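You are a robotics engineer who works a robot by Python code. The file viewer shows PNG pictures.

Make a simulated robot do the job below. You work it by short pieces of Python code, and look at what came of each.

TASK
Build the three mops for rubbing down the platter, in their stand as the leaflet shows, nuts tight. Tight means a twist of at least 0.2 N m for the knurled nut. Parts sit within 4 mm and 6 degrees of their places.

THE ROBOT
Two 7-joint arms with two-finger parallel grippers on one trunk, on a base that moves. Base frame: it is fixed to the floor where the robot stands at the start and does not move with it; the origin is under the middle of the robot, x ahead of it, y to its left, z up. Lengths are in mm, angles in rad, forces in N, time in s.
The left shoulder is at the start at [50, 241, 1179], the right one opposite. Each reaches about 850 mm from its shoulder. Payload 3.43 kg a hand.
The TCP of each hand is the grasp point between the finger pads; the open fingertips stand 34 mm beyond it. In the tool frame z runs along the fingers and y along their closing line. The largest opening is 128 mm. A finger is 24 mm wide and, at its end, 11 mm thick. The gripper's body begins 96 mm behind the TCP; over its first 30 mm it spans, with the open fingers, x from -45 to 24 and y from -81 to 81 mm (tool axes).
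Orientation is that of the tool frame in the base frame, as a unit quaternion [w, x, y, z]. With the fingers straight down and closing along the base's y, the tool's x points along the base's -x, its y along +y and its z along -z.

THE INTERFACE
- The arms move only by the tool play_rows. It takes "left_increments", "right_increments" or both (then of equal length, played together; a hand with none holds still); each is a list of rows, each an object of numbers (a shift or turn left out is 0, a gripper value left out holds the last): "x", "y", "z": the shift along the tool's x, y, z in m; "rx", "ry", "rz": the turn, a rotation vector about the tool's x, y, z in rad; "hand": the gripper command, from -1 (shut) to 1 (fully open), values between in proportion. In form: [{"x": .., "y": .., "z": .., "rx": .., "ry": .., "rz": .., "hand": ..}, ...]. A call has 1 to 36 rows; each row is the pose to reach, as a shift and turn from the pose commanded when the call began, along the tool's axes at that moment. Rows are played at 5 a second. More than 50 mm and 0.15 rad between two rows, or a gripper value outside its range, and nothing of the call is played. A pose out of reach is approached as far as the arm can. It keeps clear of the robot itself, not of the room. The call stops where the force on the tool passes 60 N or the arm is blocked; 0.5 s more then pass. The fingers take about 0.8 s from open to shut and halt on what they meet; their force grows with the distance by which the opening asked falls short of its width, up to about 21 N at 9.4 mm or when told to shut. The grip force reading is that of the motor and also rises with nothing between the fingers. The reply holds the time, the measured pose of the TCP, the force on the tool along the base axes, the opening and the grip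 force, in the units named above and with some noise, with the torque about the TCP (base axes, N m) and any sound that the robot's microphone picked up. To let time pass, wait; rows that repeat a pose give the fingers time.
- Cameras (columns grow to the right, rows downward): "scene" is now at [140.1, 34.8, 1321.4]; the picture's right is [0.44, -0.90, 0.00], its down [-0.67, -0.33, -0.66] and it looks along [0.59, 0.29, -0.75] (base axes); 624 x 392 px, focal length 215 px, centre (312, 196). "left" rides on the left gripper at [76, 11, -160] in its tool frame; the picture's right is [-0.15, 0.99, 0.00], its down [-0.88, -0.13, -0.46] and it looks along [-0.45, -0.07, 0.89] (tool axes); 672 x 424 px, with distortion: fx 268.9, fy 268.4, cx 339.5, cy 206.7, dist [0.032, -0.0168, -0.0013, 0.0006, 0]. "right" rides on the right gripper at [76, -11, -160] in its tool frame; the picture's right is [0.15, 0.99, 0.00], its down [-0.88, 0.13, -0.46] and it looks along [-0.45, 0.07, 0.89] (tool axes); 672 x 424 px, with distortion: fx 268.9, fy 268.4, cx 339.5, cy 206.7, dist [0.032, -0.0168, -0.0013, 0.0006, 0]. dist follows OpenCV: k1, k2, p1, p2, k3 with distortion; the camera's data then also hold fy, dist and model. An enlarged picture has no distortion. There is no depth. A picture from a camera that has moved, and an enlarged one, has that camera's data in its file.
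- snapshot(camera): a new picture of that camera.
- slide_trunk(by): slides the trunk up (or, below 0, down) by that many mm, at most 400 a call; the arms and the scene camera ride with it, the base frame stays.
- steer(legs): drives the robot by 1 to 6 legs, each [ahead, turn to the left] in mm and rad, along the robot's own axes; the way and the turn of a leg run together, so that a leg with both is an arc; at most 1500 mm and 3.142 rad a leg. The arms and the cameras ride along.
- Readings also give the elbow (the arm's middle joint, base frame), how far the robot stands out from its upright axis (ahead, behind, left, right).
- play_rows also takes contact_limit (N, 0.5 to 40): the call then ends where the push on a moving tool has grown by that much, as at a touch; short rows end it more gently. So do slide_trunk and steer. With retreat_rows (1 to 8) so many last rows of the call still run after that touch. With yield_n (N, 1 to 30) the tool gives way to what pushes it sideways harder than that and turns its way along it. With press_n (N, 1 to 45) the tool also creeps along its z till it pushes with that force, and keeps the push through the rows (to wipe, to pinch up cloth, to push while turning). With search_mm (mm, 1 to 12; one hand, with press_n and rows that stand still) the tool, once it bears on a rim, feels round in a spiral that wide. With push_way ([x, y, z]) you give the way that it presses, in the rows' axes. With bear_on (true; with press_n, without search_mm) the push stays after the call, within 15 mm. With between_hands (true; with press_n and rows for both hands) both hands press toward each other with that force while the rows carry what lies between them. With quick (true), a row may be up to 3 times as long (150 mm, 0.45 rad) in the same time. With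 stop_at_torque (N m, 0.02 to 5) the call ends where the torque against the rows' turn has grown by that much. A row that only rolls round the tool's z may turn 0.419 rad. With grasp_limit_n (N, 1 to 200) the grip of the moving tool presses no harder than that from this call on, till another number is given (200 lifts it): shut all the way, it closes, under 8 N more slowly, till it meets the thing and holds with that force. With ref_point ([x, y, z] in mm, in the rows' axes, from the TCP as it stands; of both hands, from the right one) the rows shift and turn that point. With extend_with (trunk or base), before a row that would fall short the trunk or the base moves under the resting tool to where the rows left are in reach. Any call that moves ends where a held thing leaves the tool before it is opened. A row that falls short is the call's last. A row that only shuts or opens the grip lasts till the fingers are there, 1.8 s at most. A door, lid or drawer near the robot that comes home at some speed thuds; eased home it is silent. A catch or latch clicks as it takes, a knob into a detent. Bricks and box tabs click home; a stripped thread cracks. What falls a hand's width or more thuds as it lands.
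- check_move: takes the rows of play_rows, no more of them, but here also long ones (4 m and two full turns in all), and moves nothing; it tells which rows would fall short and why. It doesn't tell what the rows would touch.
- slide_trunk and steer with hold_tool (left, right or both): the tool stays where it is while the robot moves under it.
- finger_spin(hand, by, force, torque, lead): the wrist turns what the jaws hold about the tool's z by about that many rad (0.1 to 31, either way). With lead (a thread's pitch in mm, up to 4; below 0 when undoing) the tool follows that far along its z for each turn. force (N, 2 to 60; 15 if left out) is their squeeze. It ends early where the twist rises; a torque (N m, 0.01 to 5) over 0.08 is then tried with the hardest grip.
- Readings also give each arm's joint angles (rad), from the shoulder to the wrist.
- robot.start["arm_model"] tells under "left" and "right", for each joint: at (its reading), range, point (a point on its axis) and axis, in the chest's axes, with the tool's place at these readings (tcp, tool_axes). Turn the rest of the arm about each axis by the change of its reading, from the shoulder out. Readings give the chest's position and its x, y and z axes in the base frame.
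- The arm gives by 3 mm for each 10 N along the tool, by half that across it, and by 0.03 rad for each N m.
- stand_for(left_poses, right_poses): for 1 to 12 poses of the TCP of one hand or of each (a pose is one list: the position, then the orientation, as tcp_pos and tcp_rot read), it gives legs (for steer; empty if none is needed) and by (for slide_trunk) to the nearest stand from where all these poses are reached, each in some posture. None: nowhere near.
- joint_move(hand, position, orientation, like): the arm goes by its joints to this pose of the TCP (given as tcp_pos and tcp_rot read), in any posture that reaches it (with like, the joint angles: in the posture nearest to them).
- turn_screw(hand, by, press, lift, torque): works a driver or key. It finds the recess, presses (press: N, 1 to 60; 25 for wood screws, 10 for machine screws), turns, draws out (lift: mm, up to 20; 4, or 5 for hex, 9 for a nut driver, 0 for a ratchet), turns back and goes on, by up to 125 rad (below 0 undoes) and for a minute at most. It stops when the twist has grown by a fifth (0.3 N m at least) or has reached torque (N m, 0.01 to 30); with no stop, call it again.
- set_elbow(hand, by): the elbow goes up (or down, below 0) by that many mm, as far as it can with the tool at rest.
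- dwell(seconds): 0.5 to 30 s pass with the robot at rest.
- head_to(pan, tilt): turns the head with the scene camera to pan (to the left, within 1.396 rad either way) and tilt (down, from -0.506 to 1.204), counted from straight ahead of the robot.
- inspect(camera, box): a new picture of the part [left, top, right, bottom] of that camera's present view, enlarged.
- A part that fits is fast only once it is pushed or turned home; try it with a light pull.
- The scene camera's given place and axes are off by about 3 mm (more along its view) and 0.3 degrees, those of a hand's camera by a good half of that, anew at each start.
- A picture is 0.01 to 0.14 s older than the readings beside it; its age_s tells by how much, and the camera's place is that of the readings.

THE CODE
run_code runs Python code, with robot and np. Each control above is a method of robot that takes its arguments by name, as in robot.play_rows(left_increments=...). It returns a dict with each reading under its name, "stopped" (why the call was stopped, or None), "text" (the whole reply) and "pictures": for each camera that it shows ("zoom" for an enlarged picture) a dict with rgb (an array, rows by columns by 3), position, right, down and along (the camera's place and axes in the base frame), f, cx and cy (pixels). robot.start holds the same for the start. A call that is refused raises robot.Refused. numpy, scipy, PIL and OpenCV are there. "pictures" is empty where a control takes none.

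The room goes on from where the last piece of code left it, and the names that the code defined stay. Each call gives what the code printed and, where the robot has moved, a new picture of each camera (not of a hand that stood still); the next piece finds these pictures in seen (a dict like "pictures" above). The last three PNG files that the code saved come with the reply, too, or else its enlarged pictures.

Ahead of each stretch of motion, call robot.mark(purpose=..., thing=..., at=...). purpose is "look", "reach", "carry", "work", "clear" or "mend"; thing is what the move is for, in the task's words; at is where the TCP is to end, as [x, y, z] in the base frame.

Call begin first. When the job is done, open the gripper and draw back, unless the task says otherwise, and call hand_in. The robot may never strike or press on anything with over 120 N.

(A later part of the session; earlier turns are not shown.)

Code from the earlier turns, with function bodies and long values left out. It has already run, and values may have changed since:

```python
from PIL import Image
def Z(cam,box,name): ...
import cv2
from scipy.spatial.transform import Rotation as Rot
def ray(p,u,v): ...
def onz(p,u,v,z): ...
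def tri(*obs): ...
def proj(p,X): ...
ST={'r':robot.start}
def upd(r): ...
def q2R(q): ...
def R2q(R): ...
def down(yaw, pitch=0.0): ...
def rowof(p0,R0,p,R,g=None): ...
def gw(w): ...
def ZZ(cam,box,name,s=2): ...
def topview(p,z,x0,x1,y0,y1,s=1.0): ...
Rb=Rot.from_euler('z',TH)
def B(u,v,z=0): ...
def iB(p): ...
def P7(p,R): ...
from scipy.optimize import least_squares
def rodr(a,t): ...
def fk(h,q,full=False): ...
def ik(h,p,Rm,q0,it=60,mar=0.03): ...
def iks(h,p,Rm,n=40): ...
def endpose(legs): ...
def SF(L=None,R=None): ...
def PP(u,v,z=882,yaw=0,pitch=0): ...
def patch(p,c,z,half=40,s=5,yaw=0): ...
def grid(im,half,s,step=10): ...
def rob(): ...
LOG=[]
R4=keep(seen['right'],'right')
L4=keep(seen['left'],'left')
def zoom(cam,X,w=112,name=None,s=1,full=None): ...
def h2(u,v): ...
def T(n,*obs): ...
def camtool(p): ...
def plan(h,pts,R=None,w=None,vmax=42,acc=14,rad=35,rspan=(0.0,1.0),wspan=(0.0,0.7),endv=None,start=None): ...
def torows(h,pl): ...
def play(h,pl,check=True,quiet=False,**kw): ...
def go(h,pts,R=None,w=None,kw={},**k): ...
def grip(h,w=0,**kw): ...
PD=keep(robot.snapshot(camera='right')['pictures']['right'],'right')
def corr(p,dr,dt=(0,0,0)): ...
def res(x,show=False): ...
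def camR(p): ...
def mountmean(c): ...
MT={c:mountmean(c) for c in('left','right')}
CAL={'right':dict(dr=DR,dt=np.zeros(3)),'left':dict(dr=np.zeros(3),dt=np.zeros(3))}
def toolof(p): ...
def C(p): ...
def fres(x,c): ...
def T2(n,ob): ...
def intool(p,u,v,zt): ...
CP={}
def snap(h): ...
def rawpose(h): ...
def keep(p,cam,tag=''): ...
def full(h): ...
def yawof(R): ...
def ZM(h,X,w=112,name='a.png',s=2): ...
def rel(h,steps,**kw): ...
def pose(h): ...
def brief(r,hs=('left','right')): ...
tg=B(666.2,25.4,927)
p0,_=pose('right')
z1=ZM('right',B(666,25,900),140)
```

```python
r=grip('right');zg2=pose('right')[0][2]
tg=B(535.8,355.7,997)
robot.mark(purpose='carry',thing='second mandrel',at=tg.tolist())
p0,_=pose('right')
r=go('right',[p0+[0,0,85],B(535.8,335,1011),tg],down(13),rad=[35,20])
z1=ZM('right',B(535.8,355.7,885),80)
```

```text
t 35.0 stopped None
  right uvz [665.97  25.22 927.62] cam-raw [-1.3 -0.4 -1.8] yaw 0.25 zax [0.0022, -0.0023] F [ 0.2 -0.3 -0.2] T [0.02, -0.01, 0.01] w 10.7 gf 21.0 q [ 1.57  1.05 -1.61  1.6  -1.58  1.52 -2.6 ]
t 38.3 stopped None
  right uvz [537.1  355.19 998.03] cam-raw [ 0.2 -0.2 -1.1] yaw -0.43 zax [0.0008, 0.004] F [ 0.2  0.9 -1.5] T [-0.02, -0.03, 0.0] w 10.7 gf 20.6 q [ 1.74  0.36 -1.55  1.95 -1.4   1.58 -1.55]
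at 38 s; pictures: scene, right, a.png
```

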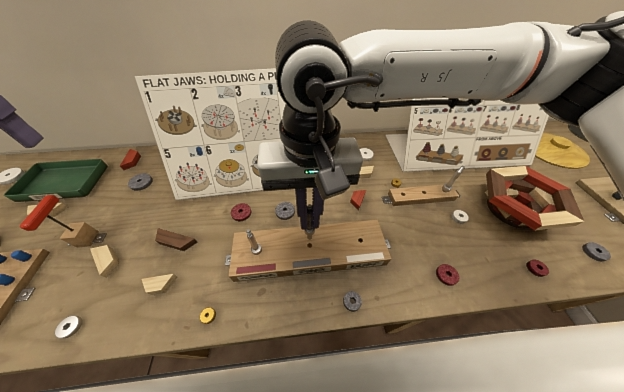

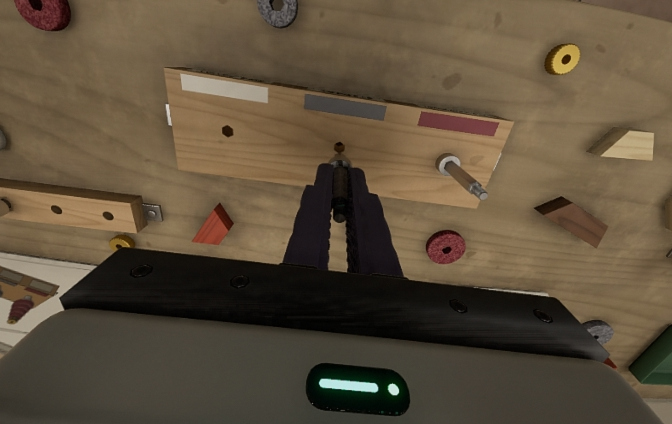

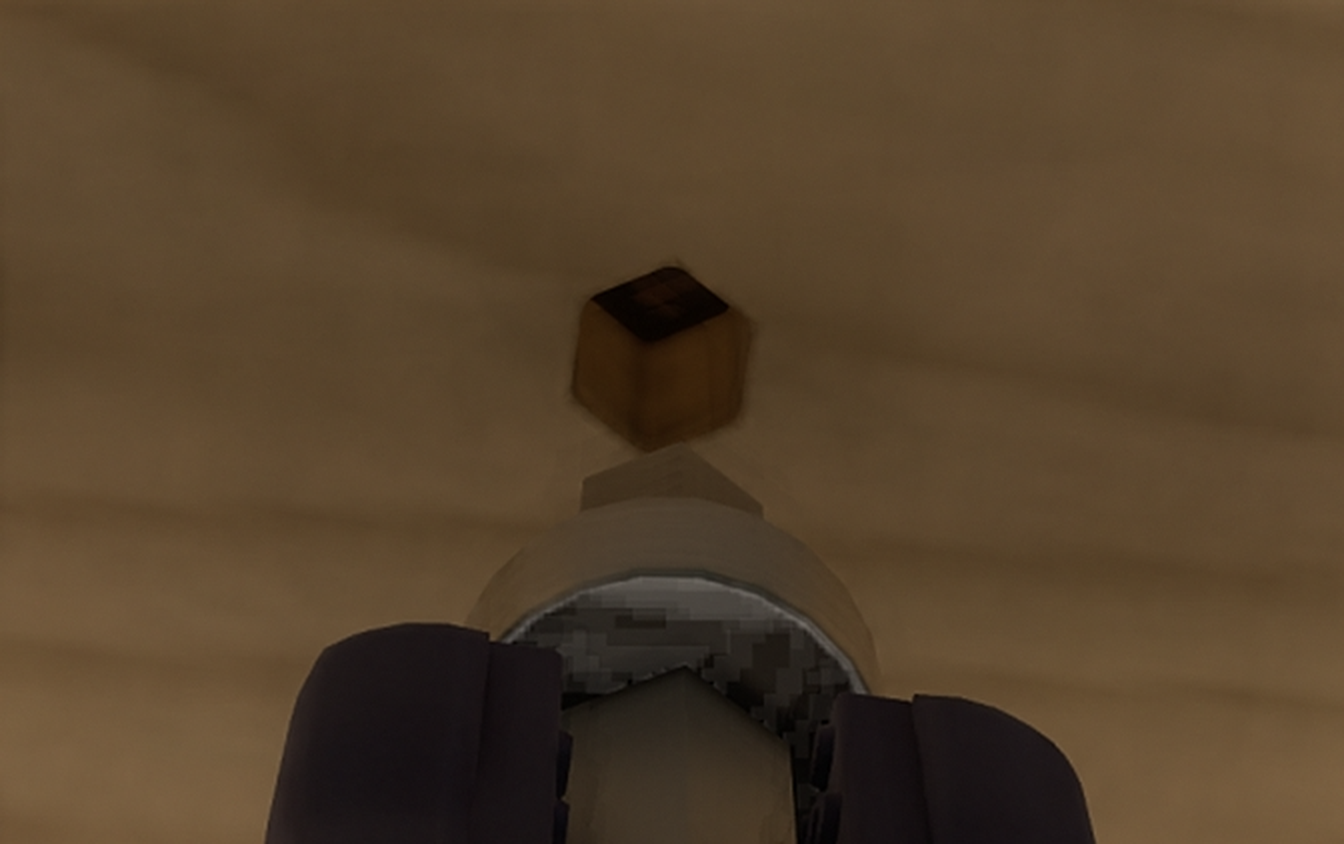

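```python
def rel_off(h,p,part_uv,part_zt,tgt_uv,tgt_z):
    tp,tR=pose(h)
    a=np.mean([intool(p,*h2(u,v),part_zt) for u,v in part_uv],0)
    b=np.mean([intool(p,*h2(u,v),tp[2]-tgt_z) for u,v in tgt_uv],0)
    return a,b
a,b=rel_off('right',z1,[(585,479),(762,506)],88,[(677,262),(756,326),(741,421),(647,454),(572,391),(582,301)],875.2)
a2=intool(z1,*h2(679,443),88)
print(a,a2,b)
sh=np.array([((a[0]-2.89)+(a2[0]-5.77))/2,(a[1]+a2[1])/2,88]);d=iB(pose('right')[1].apply(b-sh));print(sh,d)
```

```text
[ 3.7   0.18 88.  ] [ 6.52  0.06 88.  ] [  1.7   -0.1  122.83]
[ 0.78  0.12 88.  ] [ -0.89  -0.08 -34.83]
at 38 s; pictures: none, as the robot has not moved
```

```python
def descend(h,du,dv,gap,depth,limit=6,dyaw=0,fast=True,**kw):
    """free way of length gap with the correction made early, then a gentle way of length depth"""
    st=[]
    free=gap-2
    n=max(2,int(np.ceil(free/5)))
    for i in range(1,n+1):
        f=min(1,i/max(1,n-2));st.append((du*f,dv*f,-free*i/n,dyaw*f))
    z=free
    for s in [2,2,3]+[5]*40:
        if z>=gap+depth:break
        z=min(z+s,gap+depth);st.append((du,dv,-z,dyaw))
    return rel(h,st,contact_limit=limit,**kw)
r=descend('right',d[0],d[1],34.8,31,limit=8)
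z2=ZM('scene',B(535.6,355.7,885),60,'b.png')
```

```text
t 42.2 stopped stopped in row 16 (right hand): the force on the tool changed by as much as was asked; the commanded pose now lies on the row's line, as far along as the tool got
  right uvz [536.3  355.81 934.68] cam-raw [ 0.3  0.2 -0. ] yaw -0.38 zax [0.0018, 0.0036] F [0.3 0.  0.4] T [-0.02, -0.06, -0.01] w 10.7 gf 20.6 q [ 1.63  0.36 -1.65  1.97 -1.54  1.5  -1.53]
>> ["stopped in row 16 (right hand): the force on the tool changed by as much as was asked; the commanded pose now lies on the row's line, as far along as the tool got"]
at 42 s; pictures: scene, right, b.png
```

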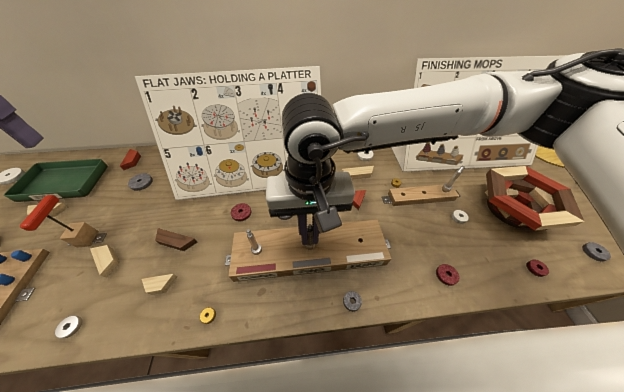

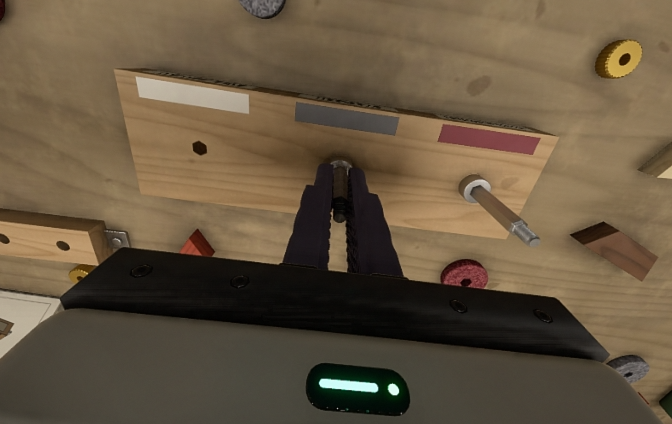

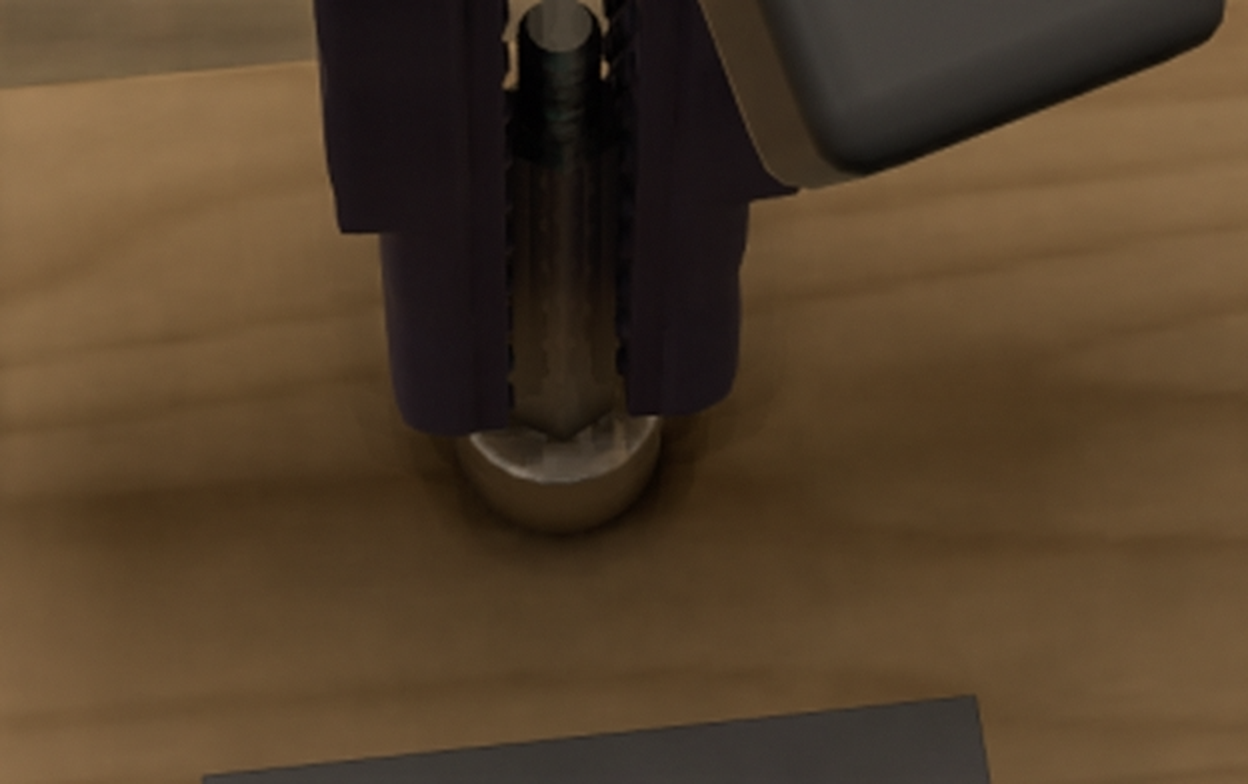

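```python
robot.mark(purpose='clear',thing='second mandrel',at=B(536,356,1015).tolist())
r=grip('right',30)
tg=B(666.0,-35.3,927)
robot.mark(purpose='reach',thing='third mandrel',at=tg.tolist())
p0,_=pose('right')
r=go('right',[p0+[0,0,85],B(666.0,-35.3,1020),tg],down(13),rad=[30,25])
z1=ZM('right',B(666,-35,900),140)
```

```text
t 43.0 stopped None
  right uvz [535.89 355.3  935.37] cam-raw [ 0.2 -1.  -0.7] yaw -0.35 zax [0.0019, 0.0025] F [ 0.3  0.3 -0.2] T [0.0, 0.01, 0.0] w 29.7 gf 0.1 q [ 1.63  0.36 -1.65  1.97 -1.54  1.5  -1.53]
t 46.9 stopped None
  right uvz [667.5  -34.58 926.53] cam-raw [-1.9 -0.   0.3] yaw 0.22 zax [-0.0019, 0.0008] F [-0.9  0.1 -0.1] T [0.01, -0.04, 0.0] w 29.7 gf 0.0 q [ 1.54  1.12 -1.58  1.49 -1.58  1.53 -2.77]
at 47 s; pictures: scene, right, a.png
```

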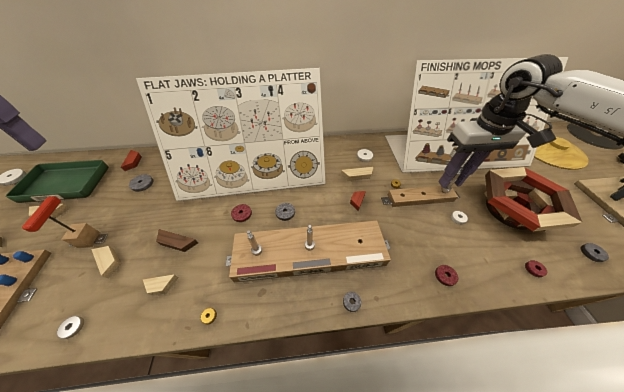

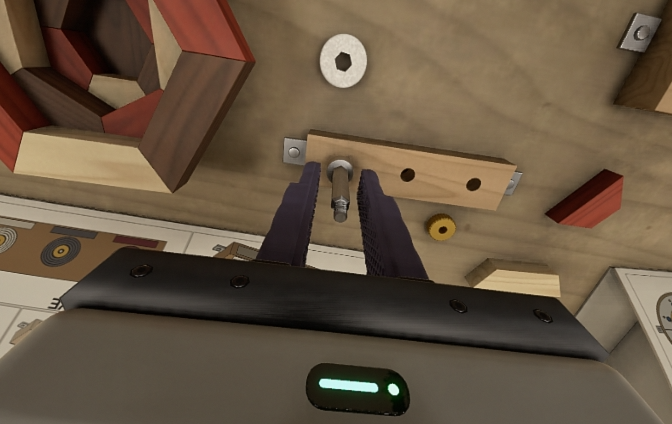

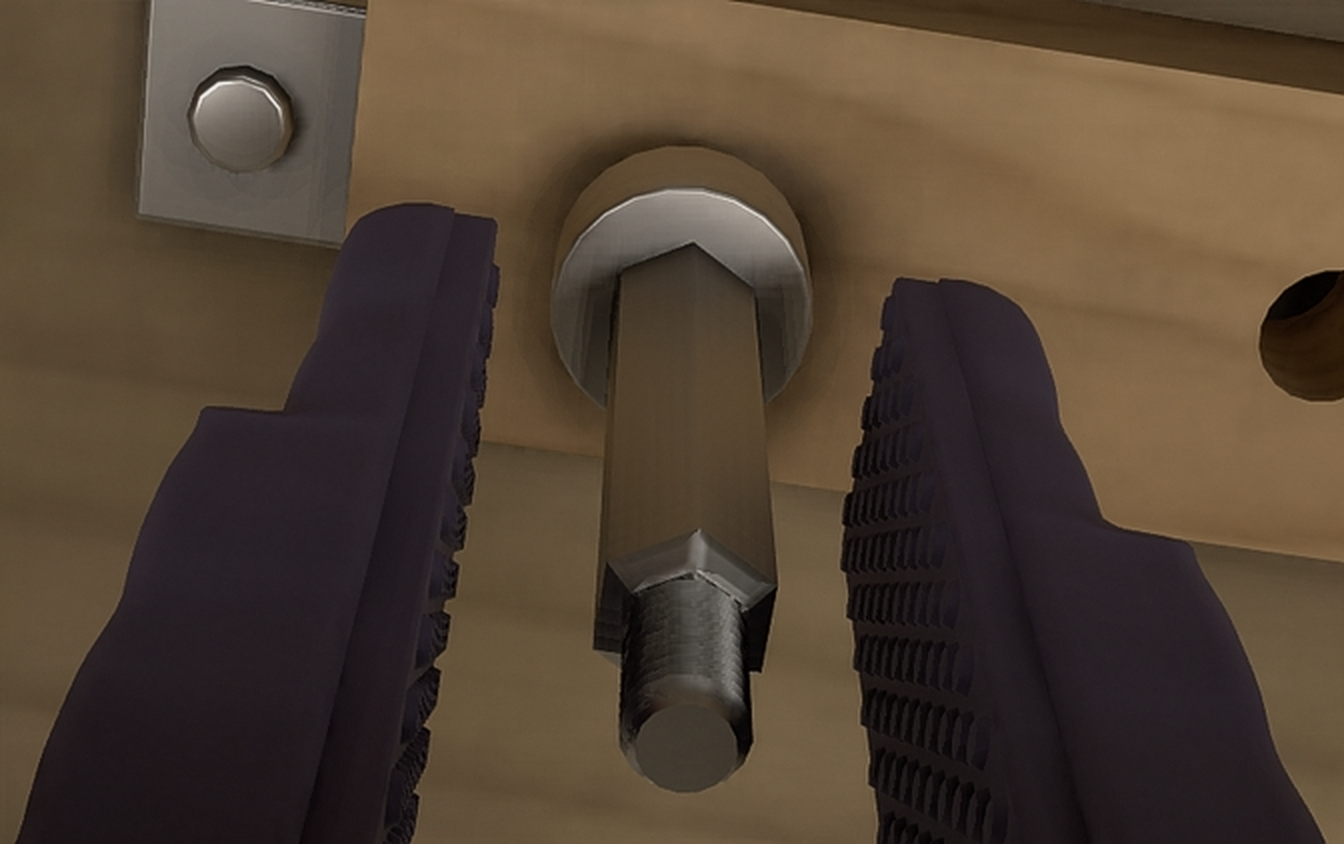

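```python
zw4=ZM('right',B(588,-45,852),112,'b.png')
r=grip('right')
tg=B(536.5,241,997)
robot.mark(purpose='carry',thing='third mandrel',at=tg.tolist())
p0,_=pose('right')
r=go('right',[p0+[0,0,85],B(540,225,1011),tg],down(13),rad=[35,20])
z1=ZM('right',B(535.8,241,885),80)
```

```text
t 47.6 stopped None
  right uvz [666.73 -34.41 927.37] cam-raw [ 0.4 -0.6 -1.1] yaw 0.21 zax [-0.0021, 0.0009] F [-0.5  1.   1.1] T [0.0, -0.02, -0.01] w 10.6 gf 20.9 q [ 1.54  1.12 -1.58  1.49 -1.58  1.53 -2.77]
t 50.6 stopped None
  right uvz [537.38 241.16 994.65] cam-raw [-0.9 -1.1 -3.3] yaw 0.25 zax [-0.003, 0.0011] F [ 0.2  0.6 -1.5] T [-0.04, 0.03, 0.01] w 10.6 gf 21.6 q [ 1.68  0.74 -1.5   2.14 -1.42  1.65 -1.74]
at 51 s; pictures: scene, right, b.png, a.png
```

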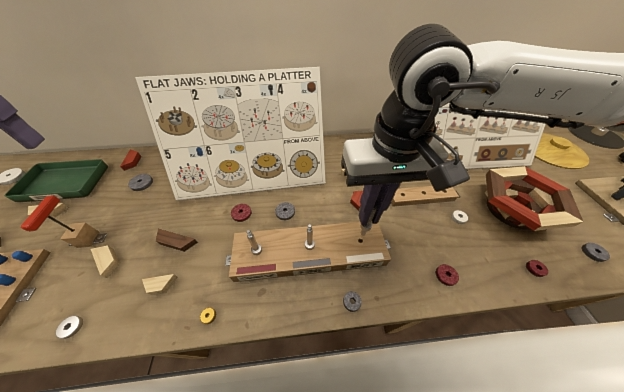

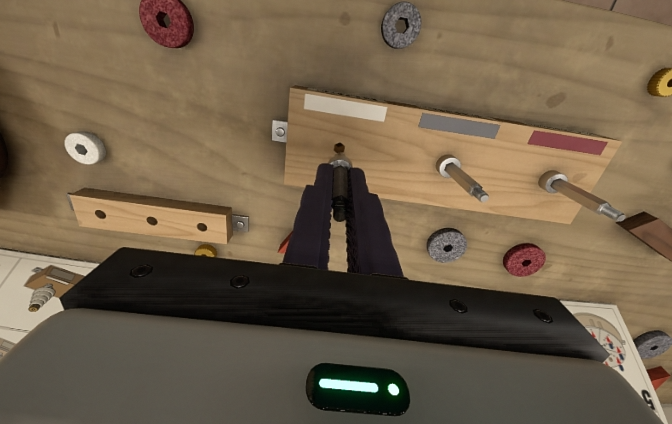

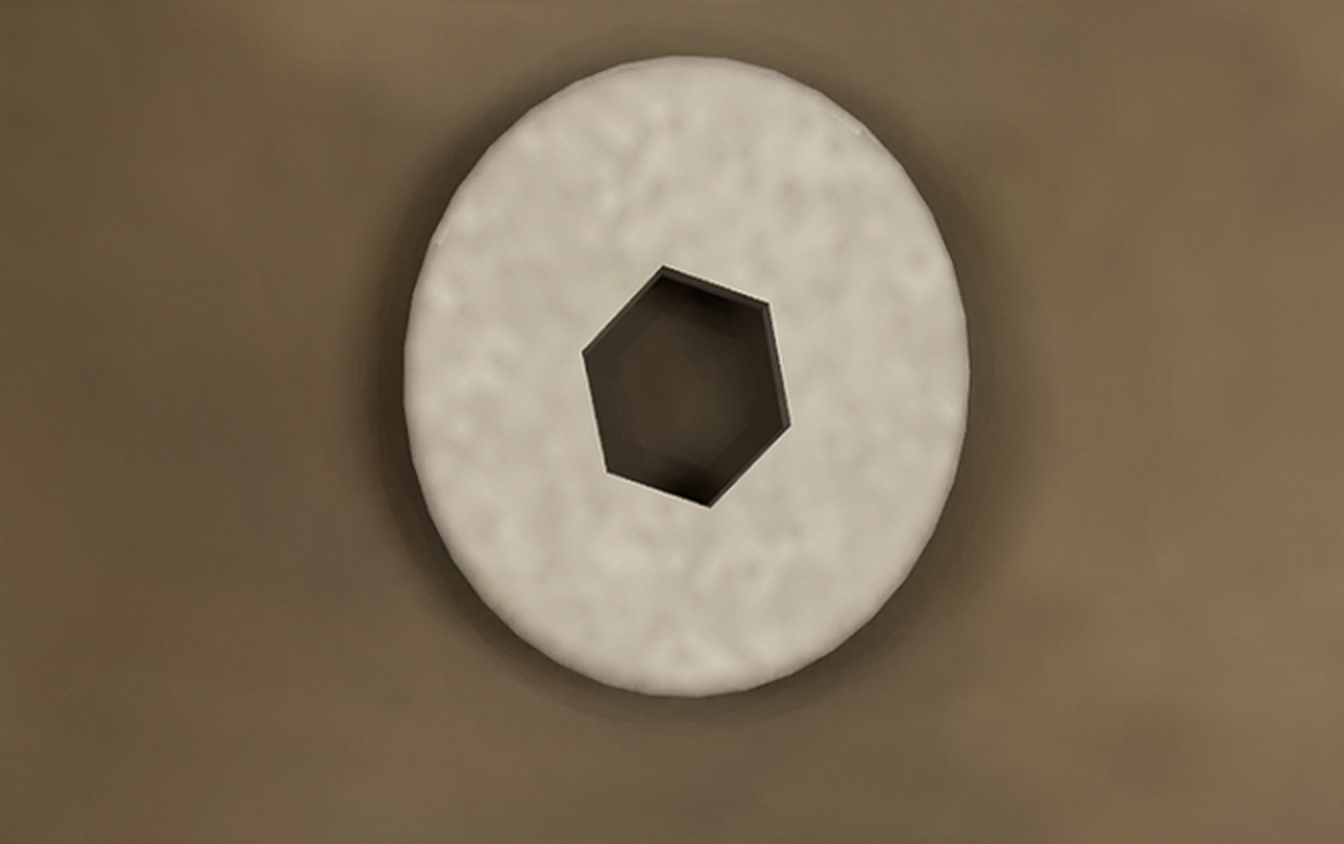

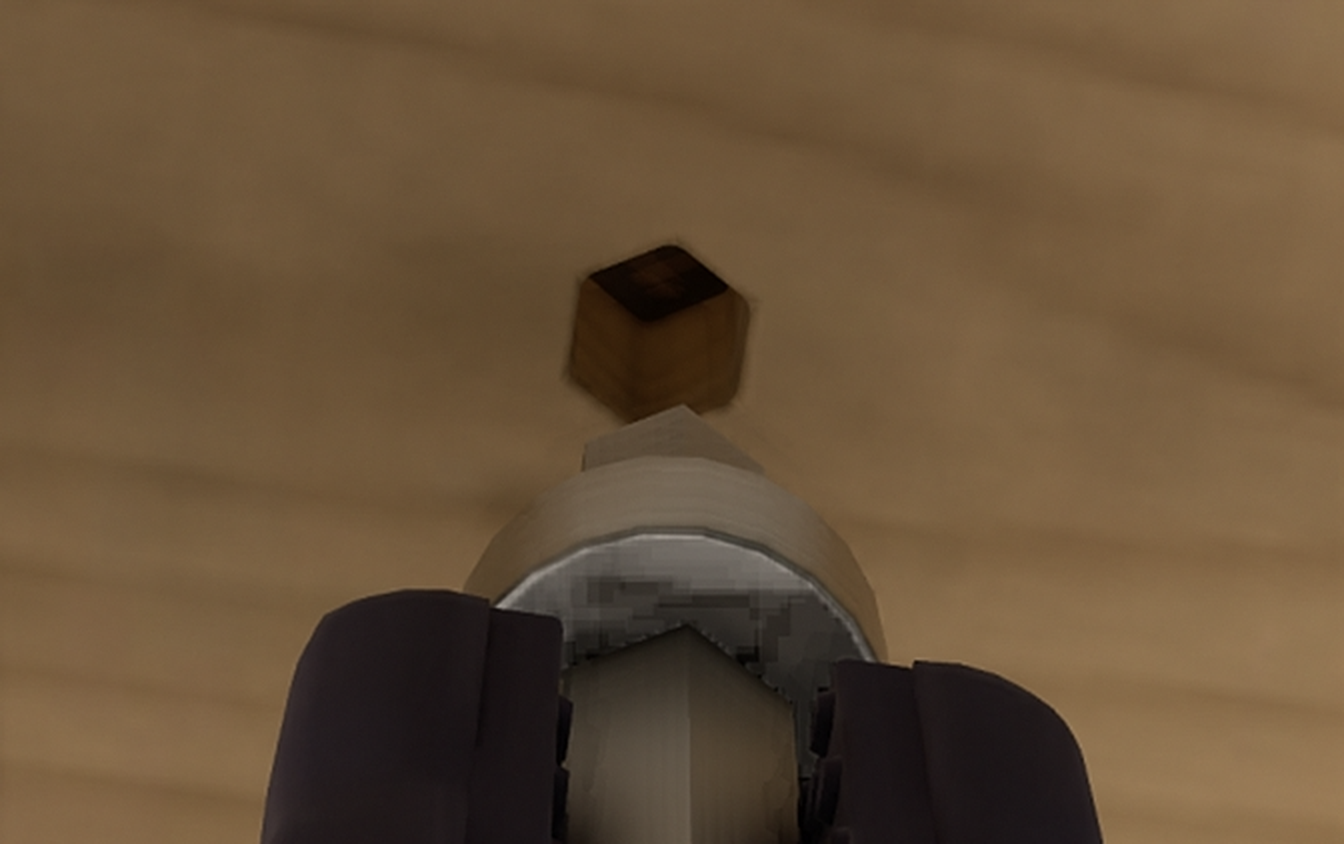

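```python
from scipy.ndimage import map_coordinates, gaussian_filter1d
def edges(p,X,Nn,rng_px,img=None,sig=0.8,sign=0):
    """for 3D points X with 3D normals Nn find the strongest colour edge along the projected normal; returns edge px, unit normals, strength"""
    im=p['rgb'].astype(np.float32) if img is None else img
    uv=proj(p,X);uv2=proj(p,X+Nn*0.05)
    Tt=np.cross(Nn,p.get('_up',[0,0,1.]));t=proj(p,X+Tt*0.05)-uv;t/=np.linalg.norm(t,axis=1)[:,None]
    n=np.c_[-t[:,1],t[:,0]];n*=np.sign(((uv2-uv)*n).sum(1))[:,None]
    s=np.arange(-rng_px,rng_px+0.01,0.25)
    prof=0
    for k in(-1,0,1):
        P=uv[:,None,:]+n[:,None,:]*s[None,:,None]+t[:,None,:]*k
        prof=prof+np.stack([map_coordinates(im[...,c],[P[...,1],P[...,0]],order=1,mode='nearest') for c in range(im.shape[2])],-1)/3
    g=gaussian_filter1d(prof,sig*4,axis=1,order=1,mode='nearest')*4
    G=np.linalg.norm(g,axis=2)
    if sign: G=G*(np.sign(g.sum(2))==sign)
    i=np.clip(G.argmax(1),1,len(s)-2);ar=np.arange(len(i))
    a,b,c=G[ar,i-1],G[ar,i],G[ar,i+1];o=np.clip(0.5*(a-c)/np.minimum(a-2*b+c,-1e-9),-1,1)
    e=uv+n*(s[i]+o*0.25)[:,None]
    H,W=im.shape[:2];ok=(uv[:,0]>3)&(uv[:,0]<W-4)&(uv[:,1]>3)&(uv[:,1]<H-4)
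    return e,n,b*ok
HU,HZ=535.9,875.2;HV={'buff':240.7,'fine':355.6,'coarse':470.5}
def labelpts():
    X=[];N=[]
    for v in HV.values():
        for t in np.linspace(-37,37,20):
            X+=[[488.95,v+t,HZ],[502.85,v+t,HZ]];N+=[[-1,0,0],[1,0,0]]
        for t in np.linspace(491,500.8,6):
            X+=[[t,v-39.95,HZ],[t,v+39.95,HZ]];N+=[[0,-1,0],[0,1,0]]
    return Rb.apply(X),Rb.apply(N)
LX,LN=labelpts()
def moved(p,x):
    q=dict(p);R=Rot.from_rotvec(x[3:6]*0.001)
    q['position']=np.array(p['position'])+x[:3];q['right'],q['down'],q['along']=R.apply([p['right'],p['down'],p['along']]);return q
def locate(pf,show=None):
    p=C(pf);x=np.zeros(6)
    for rg in(3.0,1.5):
        e,n,st=edges(moved(p,x),LX,LN,rg);m=st>6
        f=lambda x:np.r_[((proj(moved(p,x),LX[m])-e[m])*n[m]).sum(1)/0.25,x[:3]/1.0*2,x[3:]/2.0*2]
        s=least_squares(f,x,loss='cauchy');x=s.x
    rr=s.fun[:-6]*0.25;print('locate',iB(x[:3]),'mrad',iB(x[3:]),'inl %d rms %.2f'%((abs(rr)<0.5).sum(),np.sqrt(np.mean(rr[abs(rr)<0.5]**2))))
    return x
for P in(R4,PD):locate(P)
pf=full('right');x=locate(pf)
seenp=set()
for p in LOG:
    if p['cam']=='right' and 'dist' in p and p.get('t',0) and p['t']>26 and p['t'] not in seenp:
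        seenp.add(p['t']);print(p['t'],iB(toolof(p)[0]),'raw-cam',iB(p['tp']-toolof(p)[0]),end=' ')
        try:locate(p)
        except Exception as e:print('-')
```

```text
locate [0.31 0.28 0.13] mrad [ 0.1  -0.51  1.55] inl 153 rms 0.14
locate [ 0.39  1.41 -0.79] mrad [-3.1   0.65 -0.09] inl 156 rms 0.13
locate [1.08 1.03 2.16] mrad [-0.52 -0.26 -0.66] inl 155 rms 0.14
26.5 [536.92 470.69 964.27] raw-cam [-0.44  0.2  -0.77] locate [-0.75  0.62 -0.21] mrad [-3.33  1.    1.01] inl 156 rms 0.14
28.7 [534.76 470.81 934.87] raw-cam [ 0.19  1.45 -0.17] locate [1.48 0.19 0.26] mrad [-0.1  -0.06  1.64] inl 140 rms 0.17
29.3 [534.78 470.86 934.83] raw-cam [ 0.17  1.41 -0.13] locate [1.39 0.22 0.28] mrad [-0.38 -0.08  1.49] inl 138 rms 0.17
30.1 [535.44 471.33 933.83] raw-cam [ 0.95  0.5  -0.43] locate [0.67 0.05 0.6 ] mrad [-0.9  -0.05  0.14] inl 139 rms 0.15
34.2 [665.18  25.08 926.82] raw-cam [1.42 0.31 1.68] locate [-0.18 -0.05 -0.06] mrad [-0.15  0.11  2.59] inl 6 rms 0.18
35.0 [665.34  25.04 926.75] raw-cam [1.25 0.36 1.75] locate [-0.39  0.1   0.77] mrad [0.61 0.34 0.56] inl 2 rms 0.08
38.3 [537.21 355.08 997.46] raw-cam [-0.22  0.23  1.14] locate [0.42 1.32 0.64] mrad [-2.57  0.37  0.41] inl 156 rms 0.13
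42.2 [536.44 355.91 934.65] raw-cam [-0.28 -0.2   0.05] locate [0.64 0.35 0.94] mrad [-2.34  0.33 -0.91] inl 156 rms 0.14
43.0 [536.01 354.8  935.05] raw-cam [-0.24  1.    0.65] locate [-0.07  1.21  0.5 ] mrad [-0.52  0.34  0.45] inl 156 rms 0.15
46.9 [666.53 -34.6  926.66] raw-cam [ 1.93  0.04 -0.26] locate [-0.13 -0.05 -0.11] mrad [-0.61  0.1   0.05] inl 6 rms 0.24
47.6 [666.96 -34.71 926.83] raw-cam [-0.45  0.6   1.07] locate [-1.82  0.31 -0.18] mrad [-1.05  0.19  0.33] inl 10 rms 0.23
50.6 [536.91 240.62 993.  ] raw-cam [0.95 1.08 3.3 ] locate [1.08 1.03 2.16] mrad [-0.52 -0.26 -0.66] inl 155 rms 0.14
at 51 s; pictures: none, as the robot has not moved
```

```python
def toolL(p,x):
    """true tool pose in the stand's frame from a located picture"""
    c=p['cam'];q=moved(C(p),x);t,Rm,_=MT[c]
    tt=t+Rm.apply(CAL[c]['dt']);Rt=Rm*Rot.from_rotvec(CAL[c]['dr'])
    R=camR(q)*Rt.inv();return q['position']-R.apply(tt),R
tp,tR=toolL(pf,x);print(iB(tp),yawof(tR)-13,iB(tR.as_matrix()[:,2]))
q=moved(C(z1),x)
hv=[iB(onz(q,*h2(u,v),HZ)) for u,v in((676,240),(754,304),(739,399),(567,373),(579,280))];print(np.array(hv))
hc=(hv[1]+hv[2]+hv[3]+hv[4])/4
a=np.mean([intool(z1,*h2(u,v),87.5) for u,v in((587,441),(767,471))],0);a2=intool(z1,*h2(685,404),87.5)
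sh=np.array([((a[0]-2.89)+(a2[0]-5.77))/2,(a[1]+a2[1])/2,87.5]);S=iB(tp+tR.apply(sh));d=hc-S;print(sh,S,hc,d)
r=descend('right',d[0],d[1],-d[2],31,limit=8)
z2=ZM('scene',B(535.6,241,885),60,'b.png')
```

```text
[538.04 241.52 995.18] 0.2590410285455267 [-0. -0. -1.]
[[529.7  241.23 875.2 ]
 [532.88 246.6  875.2 ]
 [538.92 246.64 875.2 ]
 [538.92 235.8  875.2 ]
 [533.05 235.7  875.2 ]]
[ 1.19  0.32 87.5 ] [536.49 241.79 907.68] [535.94 241.18 875.2 ] [ -0.55  -0.6  -32.48]
t 54.0 stopped None
  right uvz [537.14 240.38 935.09] cam-raw [-0.4 -0.  -0.2] yaw 0.19 zax [-0.0018, 0.0006] F [-0.3 -0.2  6.5] T [-0.09, 0.03, 0.01] w 10.6 gf 20.8 q [ 1.57  0.75 -1.6   2.16 -1.59  1.54 -1.74]
at 54 s; pictures: scene, right, b.png
```

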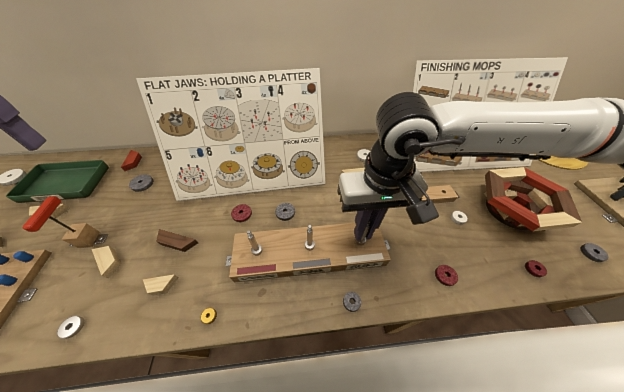

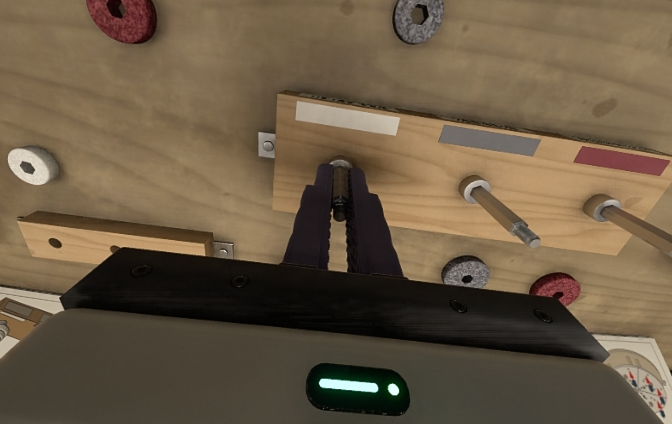

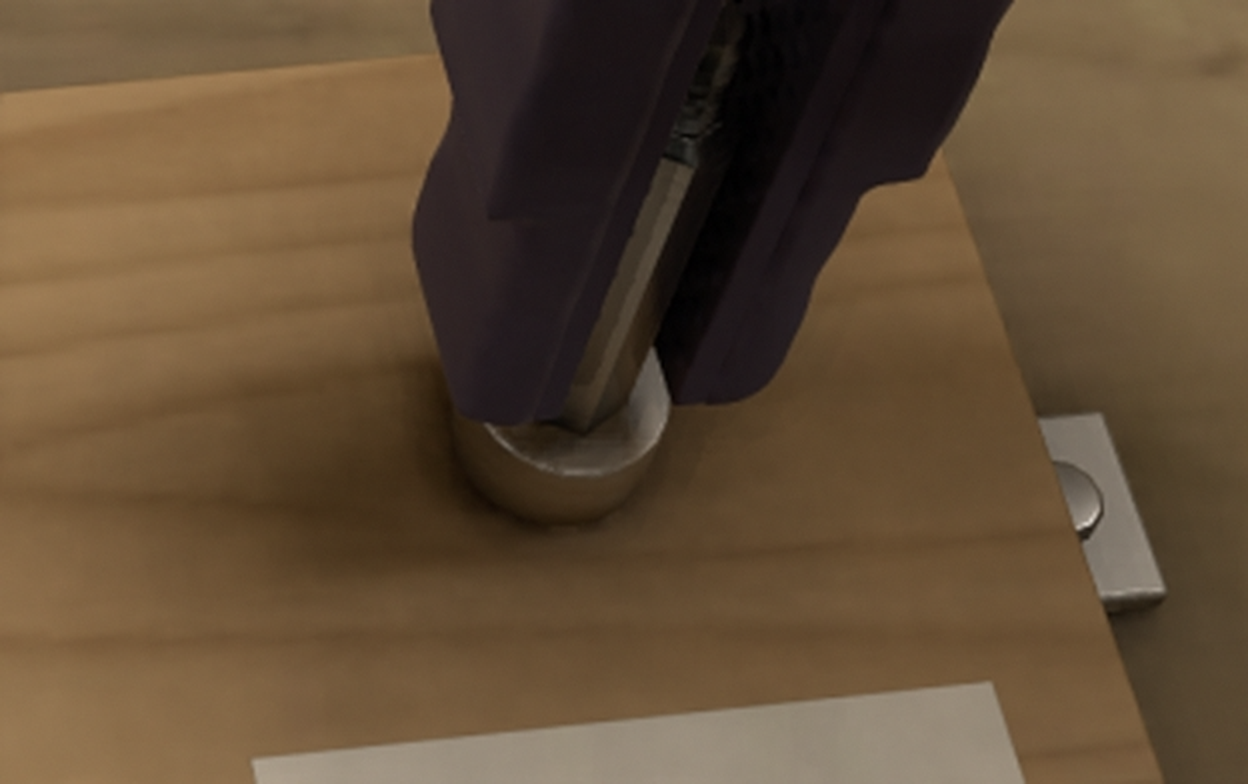

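```python
def hexpts(c,th,af,M=None,n=7):
    X=[];N=[]
    for k in range(6):
        a=np.radians(th+30+60*k);nn=np.array([np.cos(a),np.sin(a),0]);tt=np.array([-nn[1],nn[0],0])
        for s in np.linspace(-0.36,0.36,n):
            X.append(nn*af/2+tt*s*af/np.sqrt(3));N.append(nn)
    X=np.array(X);N=np.array(N)
    if M is not None:X=M.apply(X);N=M.apply(N)
    return X+c,N
def circpts(c,r,M=None,n=72):
    a=np.linspace(0,2*np.pi,n,endpoint=False);N=np.c_[np.cos(a),np.sin(a),0*a]
    if M is not None:N=M.apply(N)
    return c+N*r,N
def fithex(q,c0,M=Rb,af=11.6,srch=8,dia=None,draw=None,fixaf=False):
    """q: corrected picture; c0: rough centre (base frame) on the top plane; M: axes of that plane; returns centre, vertex angle from M's x, AF, dia"""
    q=dict(q);q['_up']=M.apply([0,0,1.]);s=4;half=srch+9
    g=np.arange(-half,half+1e-6,1/s);A,Bq=np.meshgrid(g,g,indexing='ij')
    uv=proj(q,c0+M.apply(np.c_[A.ravel(),Bq.ravel(),0*A.ravel()])).astype(np.float32).reshape(A.shape+(2,))
    im=cv2.remap(q['rgb'],uv[...,0],uv[...,1],cv2.INTER_LINEAR).astype(np.float32)
    im=np.log(im+8);im=cv2.GaussianBlur(im,(0,0),1.0)
    k=np.arange(-8,8+1e-6,1/s);a,b=np.meshgrid(k,k,indexing='ij');best=(-1e9,)
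    for th in range(-30,30,3):
        d=np.max([a*np.cos(np.radians(th+30+60*j))+b*np.sin(np.radians(th+30+60*j)) for j in range(6)],0)-af/2
        K=(d/0.45*np.exp(-(d/0.45)**2/2)).astype(np.float32);K-=K.mean()
        sc=sum(cv2.matchTemplate(im[...,c],K,cv2.TM_CCORR) for c in range(3))
        i,j=np.unravel_index(sc.argmax(),sc.shape)
        if sc[i,j]>best[0]:best=(sc[i,j],g[i]+8,g[j]+8,th)
    x=np.array([best[1],best[2],best[3],af],float)
    ppm=np.linalg.norm(proj(q,c0+M.apply([0,1,0]))-proj(q,c0))
    lg=np.log(q['rgb'].astype(np.float32)+8)*60
    mod=lambda x:hexpts(c0+M.apply([x[0],x[1],0]),x[2],x[3],M)
    for rg in(0.7,0.45):
        X,N=mod(x);e,n,st=edges(q,X,N,max(2,rg*ppm),img=lg)
        f=lambda x:np.r_[((proj(q,mod(x)[0])-e)*n).sum(1)/ppm/0.08*(st>1),(x[3]-af)/(0.01 if fixaf else 1)]
        so=least_squares(f,x,loss='cauchy');x=so.x
    c=c0+M.apply([x[0],x[1],0]);rms=float(np.median(abs(so.fun))*0.08)
    out=dict(c=c,th=(x[2]+30)%60-30,af=x[3],med=rms)
    if draw is not None:
        im=cv2.resize((255*(q['rgb']/255.)**0.7).astype(np.uint8),None,fx=2,fy=2,interpolation=cv2.INTER_CUBIC)
        for u,v in proj(q,mod(x)[0]):cv2.circle(im,(int(round(2*u+0.5)),int(round(2*v+0.5))),1,(0,255,0),-1)
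        if dia:
            for u,v in proj(q,circpts(c,dia/2,M)[0]):cv2.circle(im,(int(round(2*u+0.5)),int(round(2*v+0.5))),1,(0,255,255),-1)
        out['im']=im
        if draw:Image.fromarray(im).save(draw)
    return out
def crop(o,q,w=300):
    u,v=proj(q,o['c'])[0]*2;im=cv2.copyMakeBorder(o['im'],w,w,w,w,cv2.BORDER_CONSTANT);u=int(u)+w;v=int(v)+w
    return im[v-w//2:v+w//2,u-w//2:u+w//2]
pf=full('right');x=locate(pf);ims=[]
PARTS={}
for n,uv,dia in(('white4',(588,-45),35),('grey2',(655,412),51),('red2',(663,528),51),('grey4',(420,285),35),('red3',(450,64),43)):
    z=ZM('right',B(*uv,852),112,None);q=moved(C(z),x)
    o=fithex(q,B(*uv,852),dia=dia,draw='');print(n,iB(o['c']),o['th'],o['af'],o['med']);ims.append(crop(o,q,420));PARTS[n]=o
o=fithex(C(zw4),B(588,-45,852),dia=35,draw='b.png');print(iB(o['c']),o['th'],o['af'],o['med'])
Image.fromarray(np.vstack([np.hstack(ims[:3]),np.hstack(ims[2:])])).save('a.png')
```

```text
locate [0.67 0.5  0.21] mrad [ 0.01 -0.14  1.27] inl 155 rms 0.15
white4 [588.92 -43.76 852.  ] 21.410163533432453 11.9507055622736 0.007427250657751247
grey2 [656.51 409.43 852.  ] -7.330058966908172 11.8864892895393 0.015308676142803792
red2 [663.94 524.83 852.  ] -20.656472526018966 11.907253362473831 0.012111207310459352
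grey4 [420.42 281.86 852.  ] -29.263835693584006 11.904898862826867 0.007503046105886143
red3 [449.91  64.81 852.  ] 21.12368136035768 11.932965763422589 0.007444282610831877
[587.29 -43.79 852.  ] 21.670689869287884 11.91113923604169 0.006850266286377707
at 54 s; pictures: b.png, a.png
```

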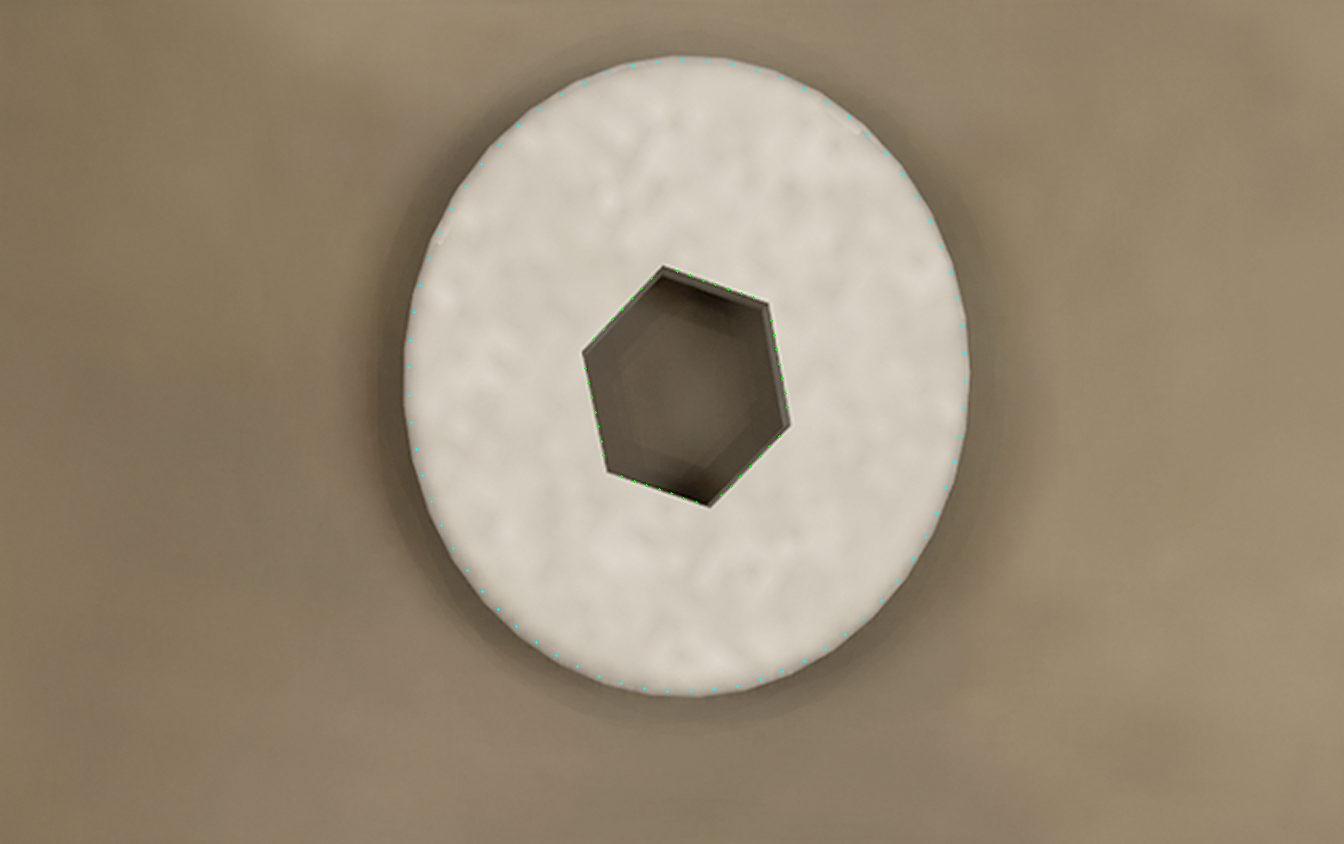

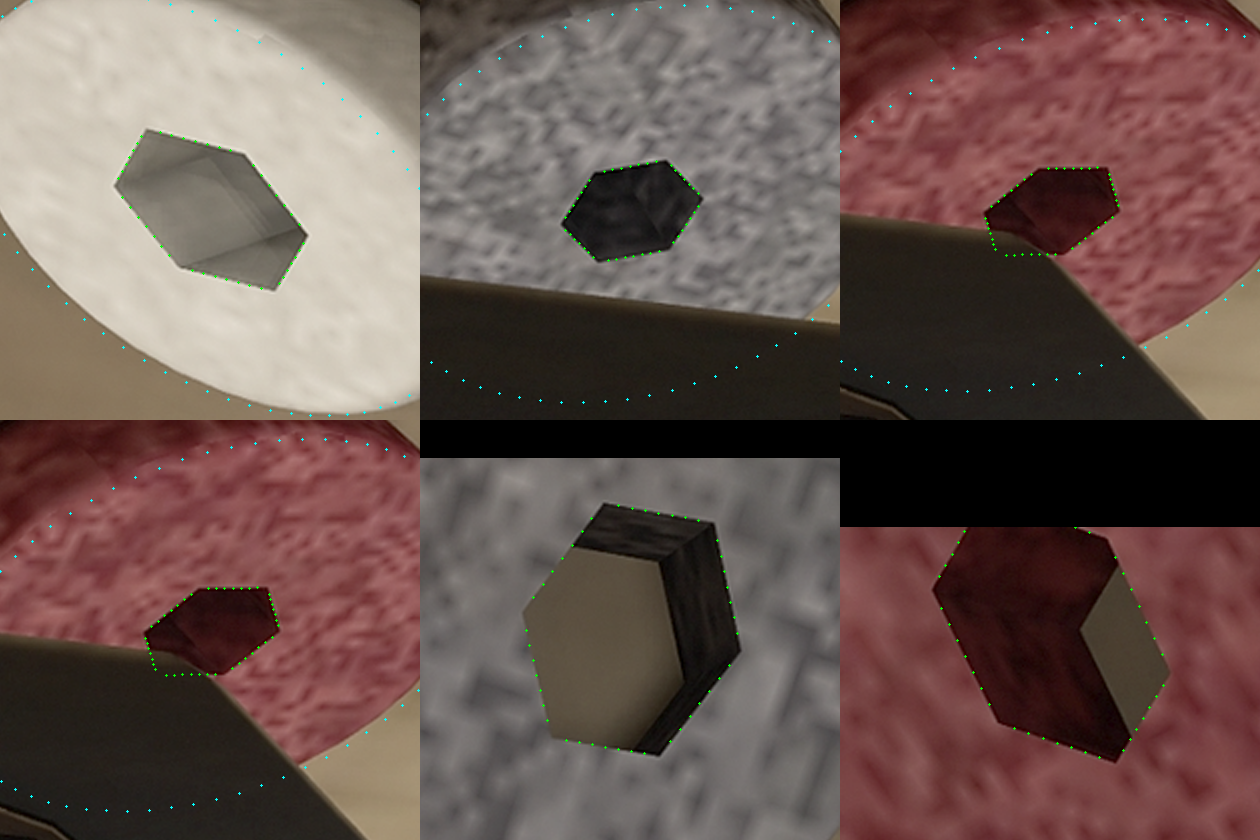

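```python
robot.mark(purpose='clear',thing='third mandrel',at=B(520,130,1080).tolist())
r=grip('right',44)
p0,_=pose('right')
r=go('right',[p0+[0,0,95],B(520,130,1080)],down(13),rad=35)
CAL['scene']=dict(dr=np.zeros(3),dt=np.zeros(3))
def locate(pf,pr=(1.0,2.0),rgs=(3.0,1.5),quiet=False):
    p=C(pf);x=np.zeros(6)
    for rg in rgs:
        e,n,st=edges(moved(p,x),LX,LN,rg);m=st>6
        f=lambda x:np.r_[((proj(moved(p,x),LX[m])-e[m])*n[m]).sum(1)/0.25,x[:3]/pr[0]*2,x[3:]/pr[1]*2]
        s=least_squares(f,x,loss='cauchy');x=s.x
    rr=s.fun[:-6]*0.25
    if not quiet:print('locate',iB(x[:3]),'mrad',iB(x[3:]),'inl %d rms %.2f'%((abs(rr)<0.5).sum(),np.sqrt(np.mean(rr[abs(rr)<0.5]**2))))
    return x
ps=keep(robot.snapshot(camera='scene')['pictures']['scene'],'scene');xs=locate(ps,(3,6),(4,3,1.5))
z=zoom('scene',B(424,817,850),104,None,full=ps);o=fithex(moved(z,xs),B(424,820,850),dia=36,draw='a.png',srch=12);print(iB(o['c']),o['th'],o['af'],o['med']);PARTS['washL']=o
xl0=locate(LOG[[i for i,p in enumerate(LOG) if p['cam']=='left' and 'dist' in p and 't' not in p][-1]],(2,5),(4,3,1.5))
xl4=locate(L4,(2,5),(4,3,1.5))
pr_=full('right');xr=locate(pr_)
zt={n:ZM('right',B(HU,v,925),112,None) for n,v in HV.items()}
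Image.fromarray(np.vstack([np.hstack([zt['buff']['rgb'],zt['fine']['rgb']]),np.hstack([zt['coarse']['rgb'],zt['coarse']['rgb']*0])])).save('b.png')
```

```text
t 55.2 stopped None
  right uvz [537.13 240.41 935.05] cam-raw [-0.4  0.  -0.3] yaw 0.20 zax [-0.0022, 0.0004] F [ 0.1 -0.4  0.4] T [0.01, -0.03, -0.01] w 43.8 gf 0.0 q [ 1.57  0.75 -1.6   2.16 -1.59  1.54 -1.74]
t 57.5 stopped None
  right uvz [ 518.93  130.38 1078.09] cam-raw [-0.7 -0.3 -1. ] yaw -0.29 zax [0.003, -0.0001] F [ 0.5 -0.  -0.1] T [0.02, 0.01, -0.01] w 43.8 gf 0.1 q [ 1.78  1.1  -1.34  2.18 -1.24  1.85 -2.  ]
locate [-1.   -8.22 -0.77] mrad [ 0.59 -0.77 -1.37] inl 131 rms 0.17
[432.   820.76 850.  ] 23.502110538854268 11.79669055976169 0.025293189434690895
locate [ 0.18 -0.53 -1.65] mrad [ 0.25 -0.36  0.07] inl 156 rms 0.14
locate [ 0.52  0.35 -0.17] mrad [ 0.02 -2.   -1.35] inl 89 rms 0.09
locate [ 0.82  0.67 -0.08] mrad [-1.81 -0.23  1.57] inl 156 rms 0.14
at 57 s; pictures: scene, right, a.png, b.png
```

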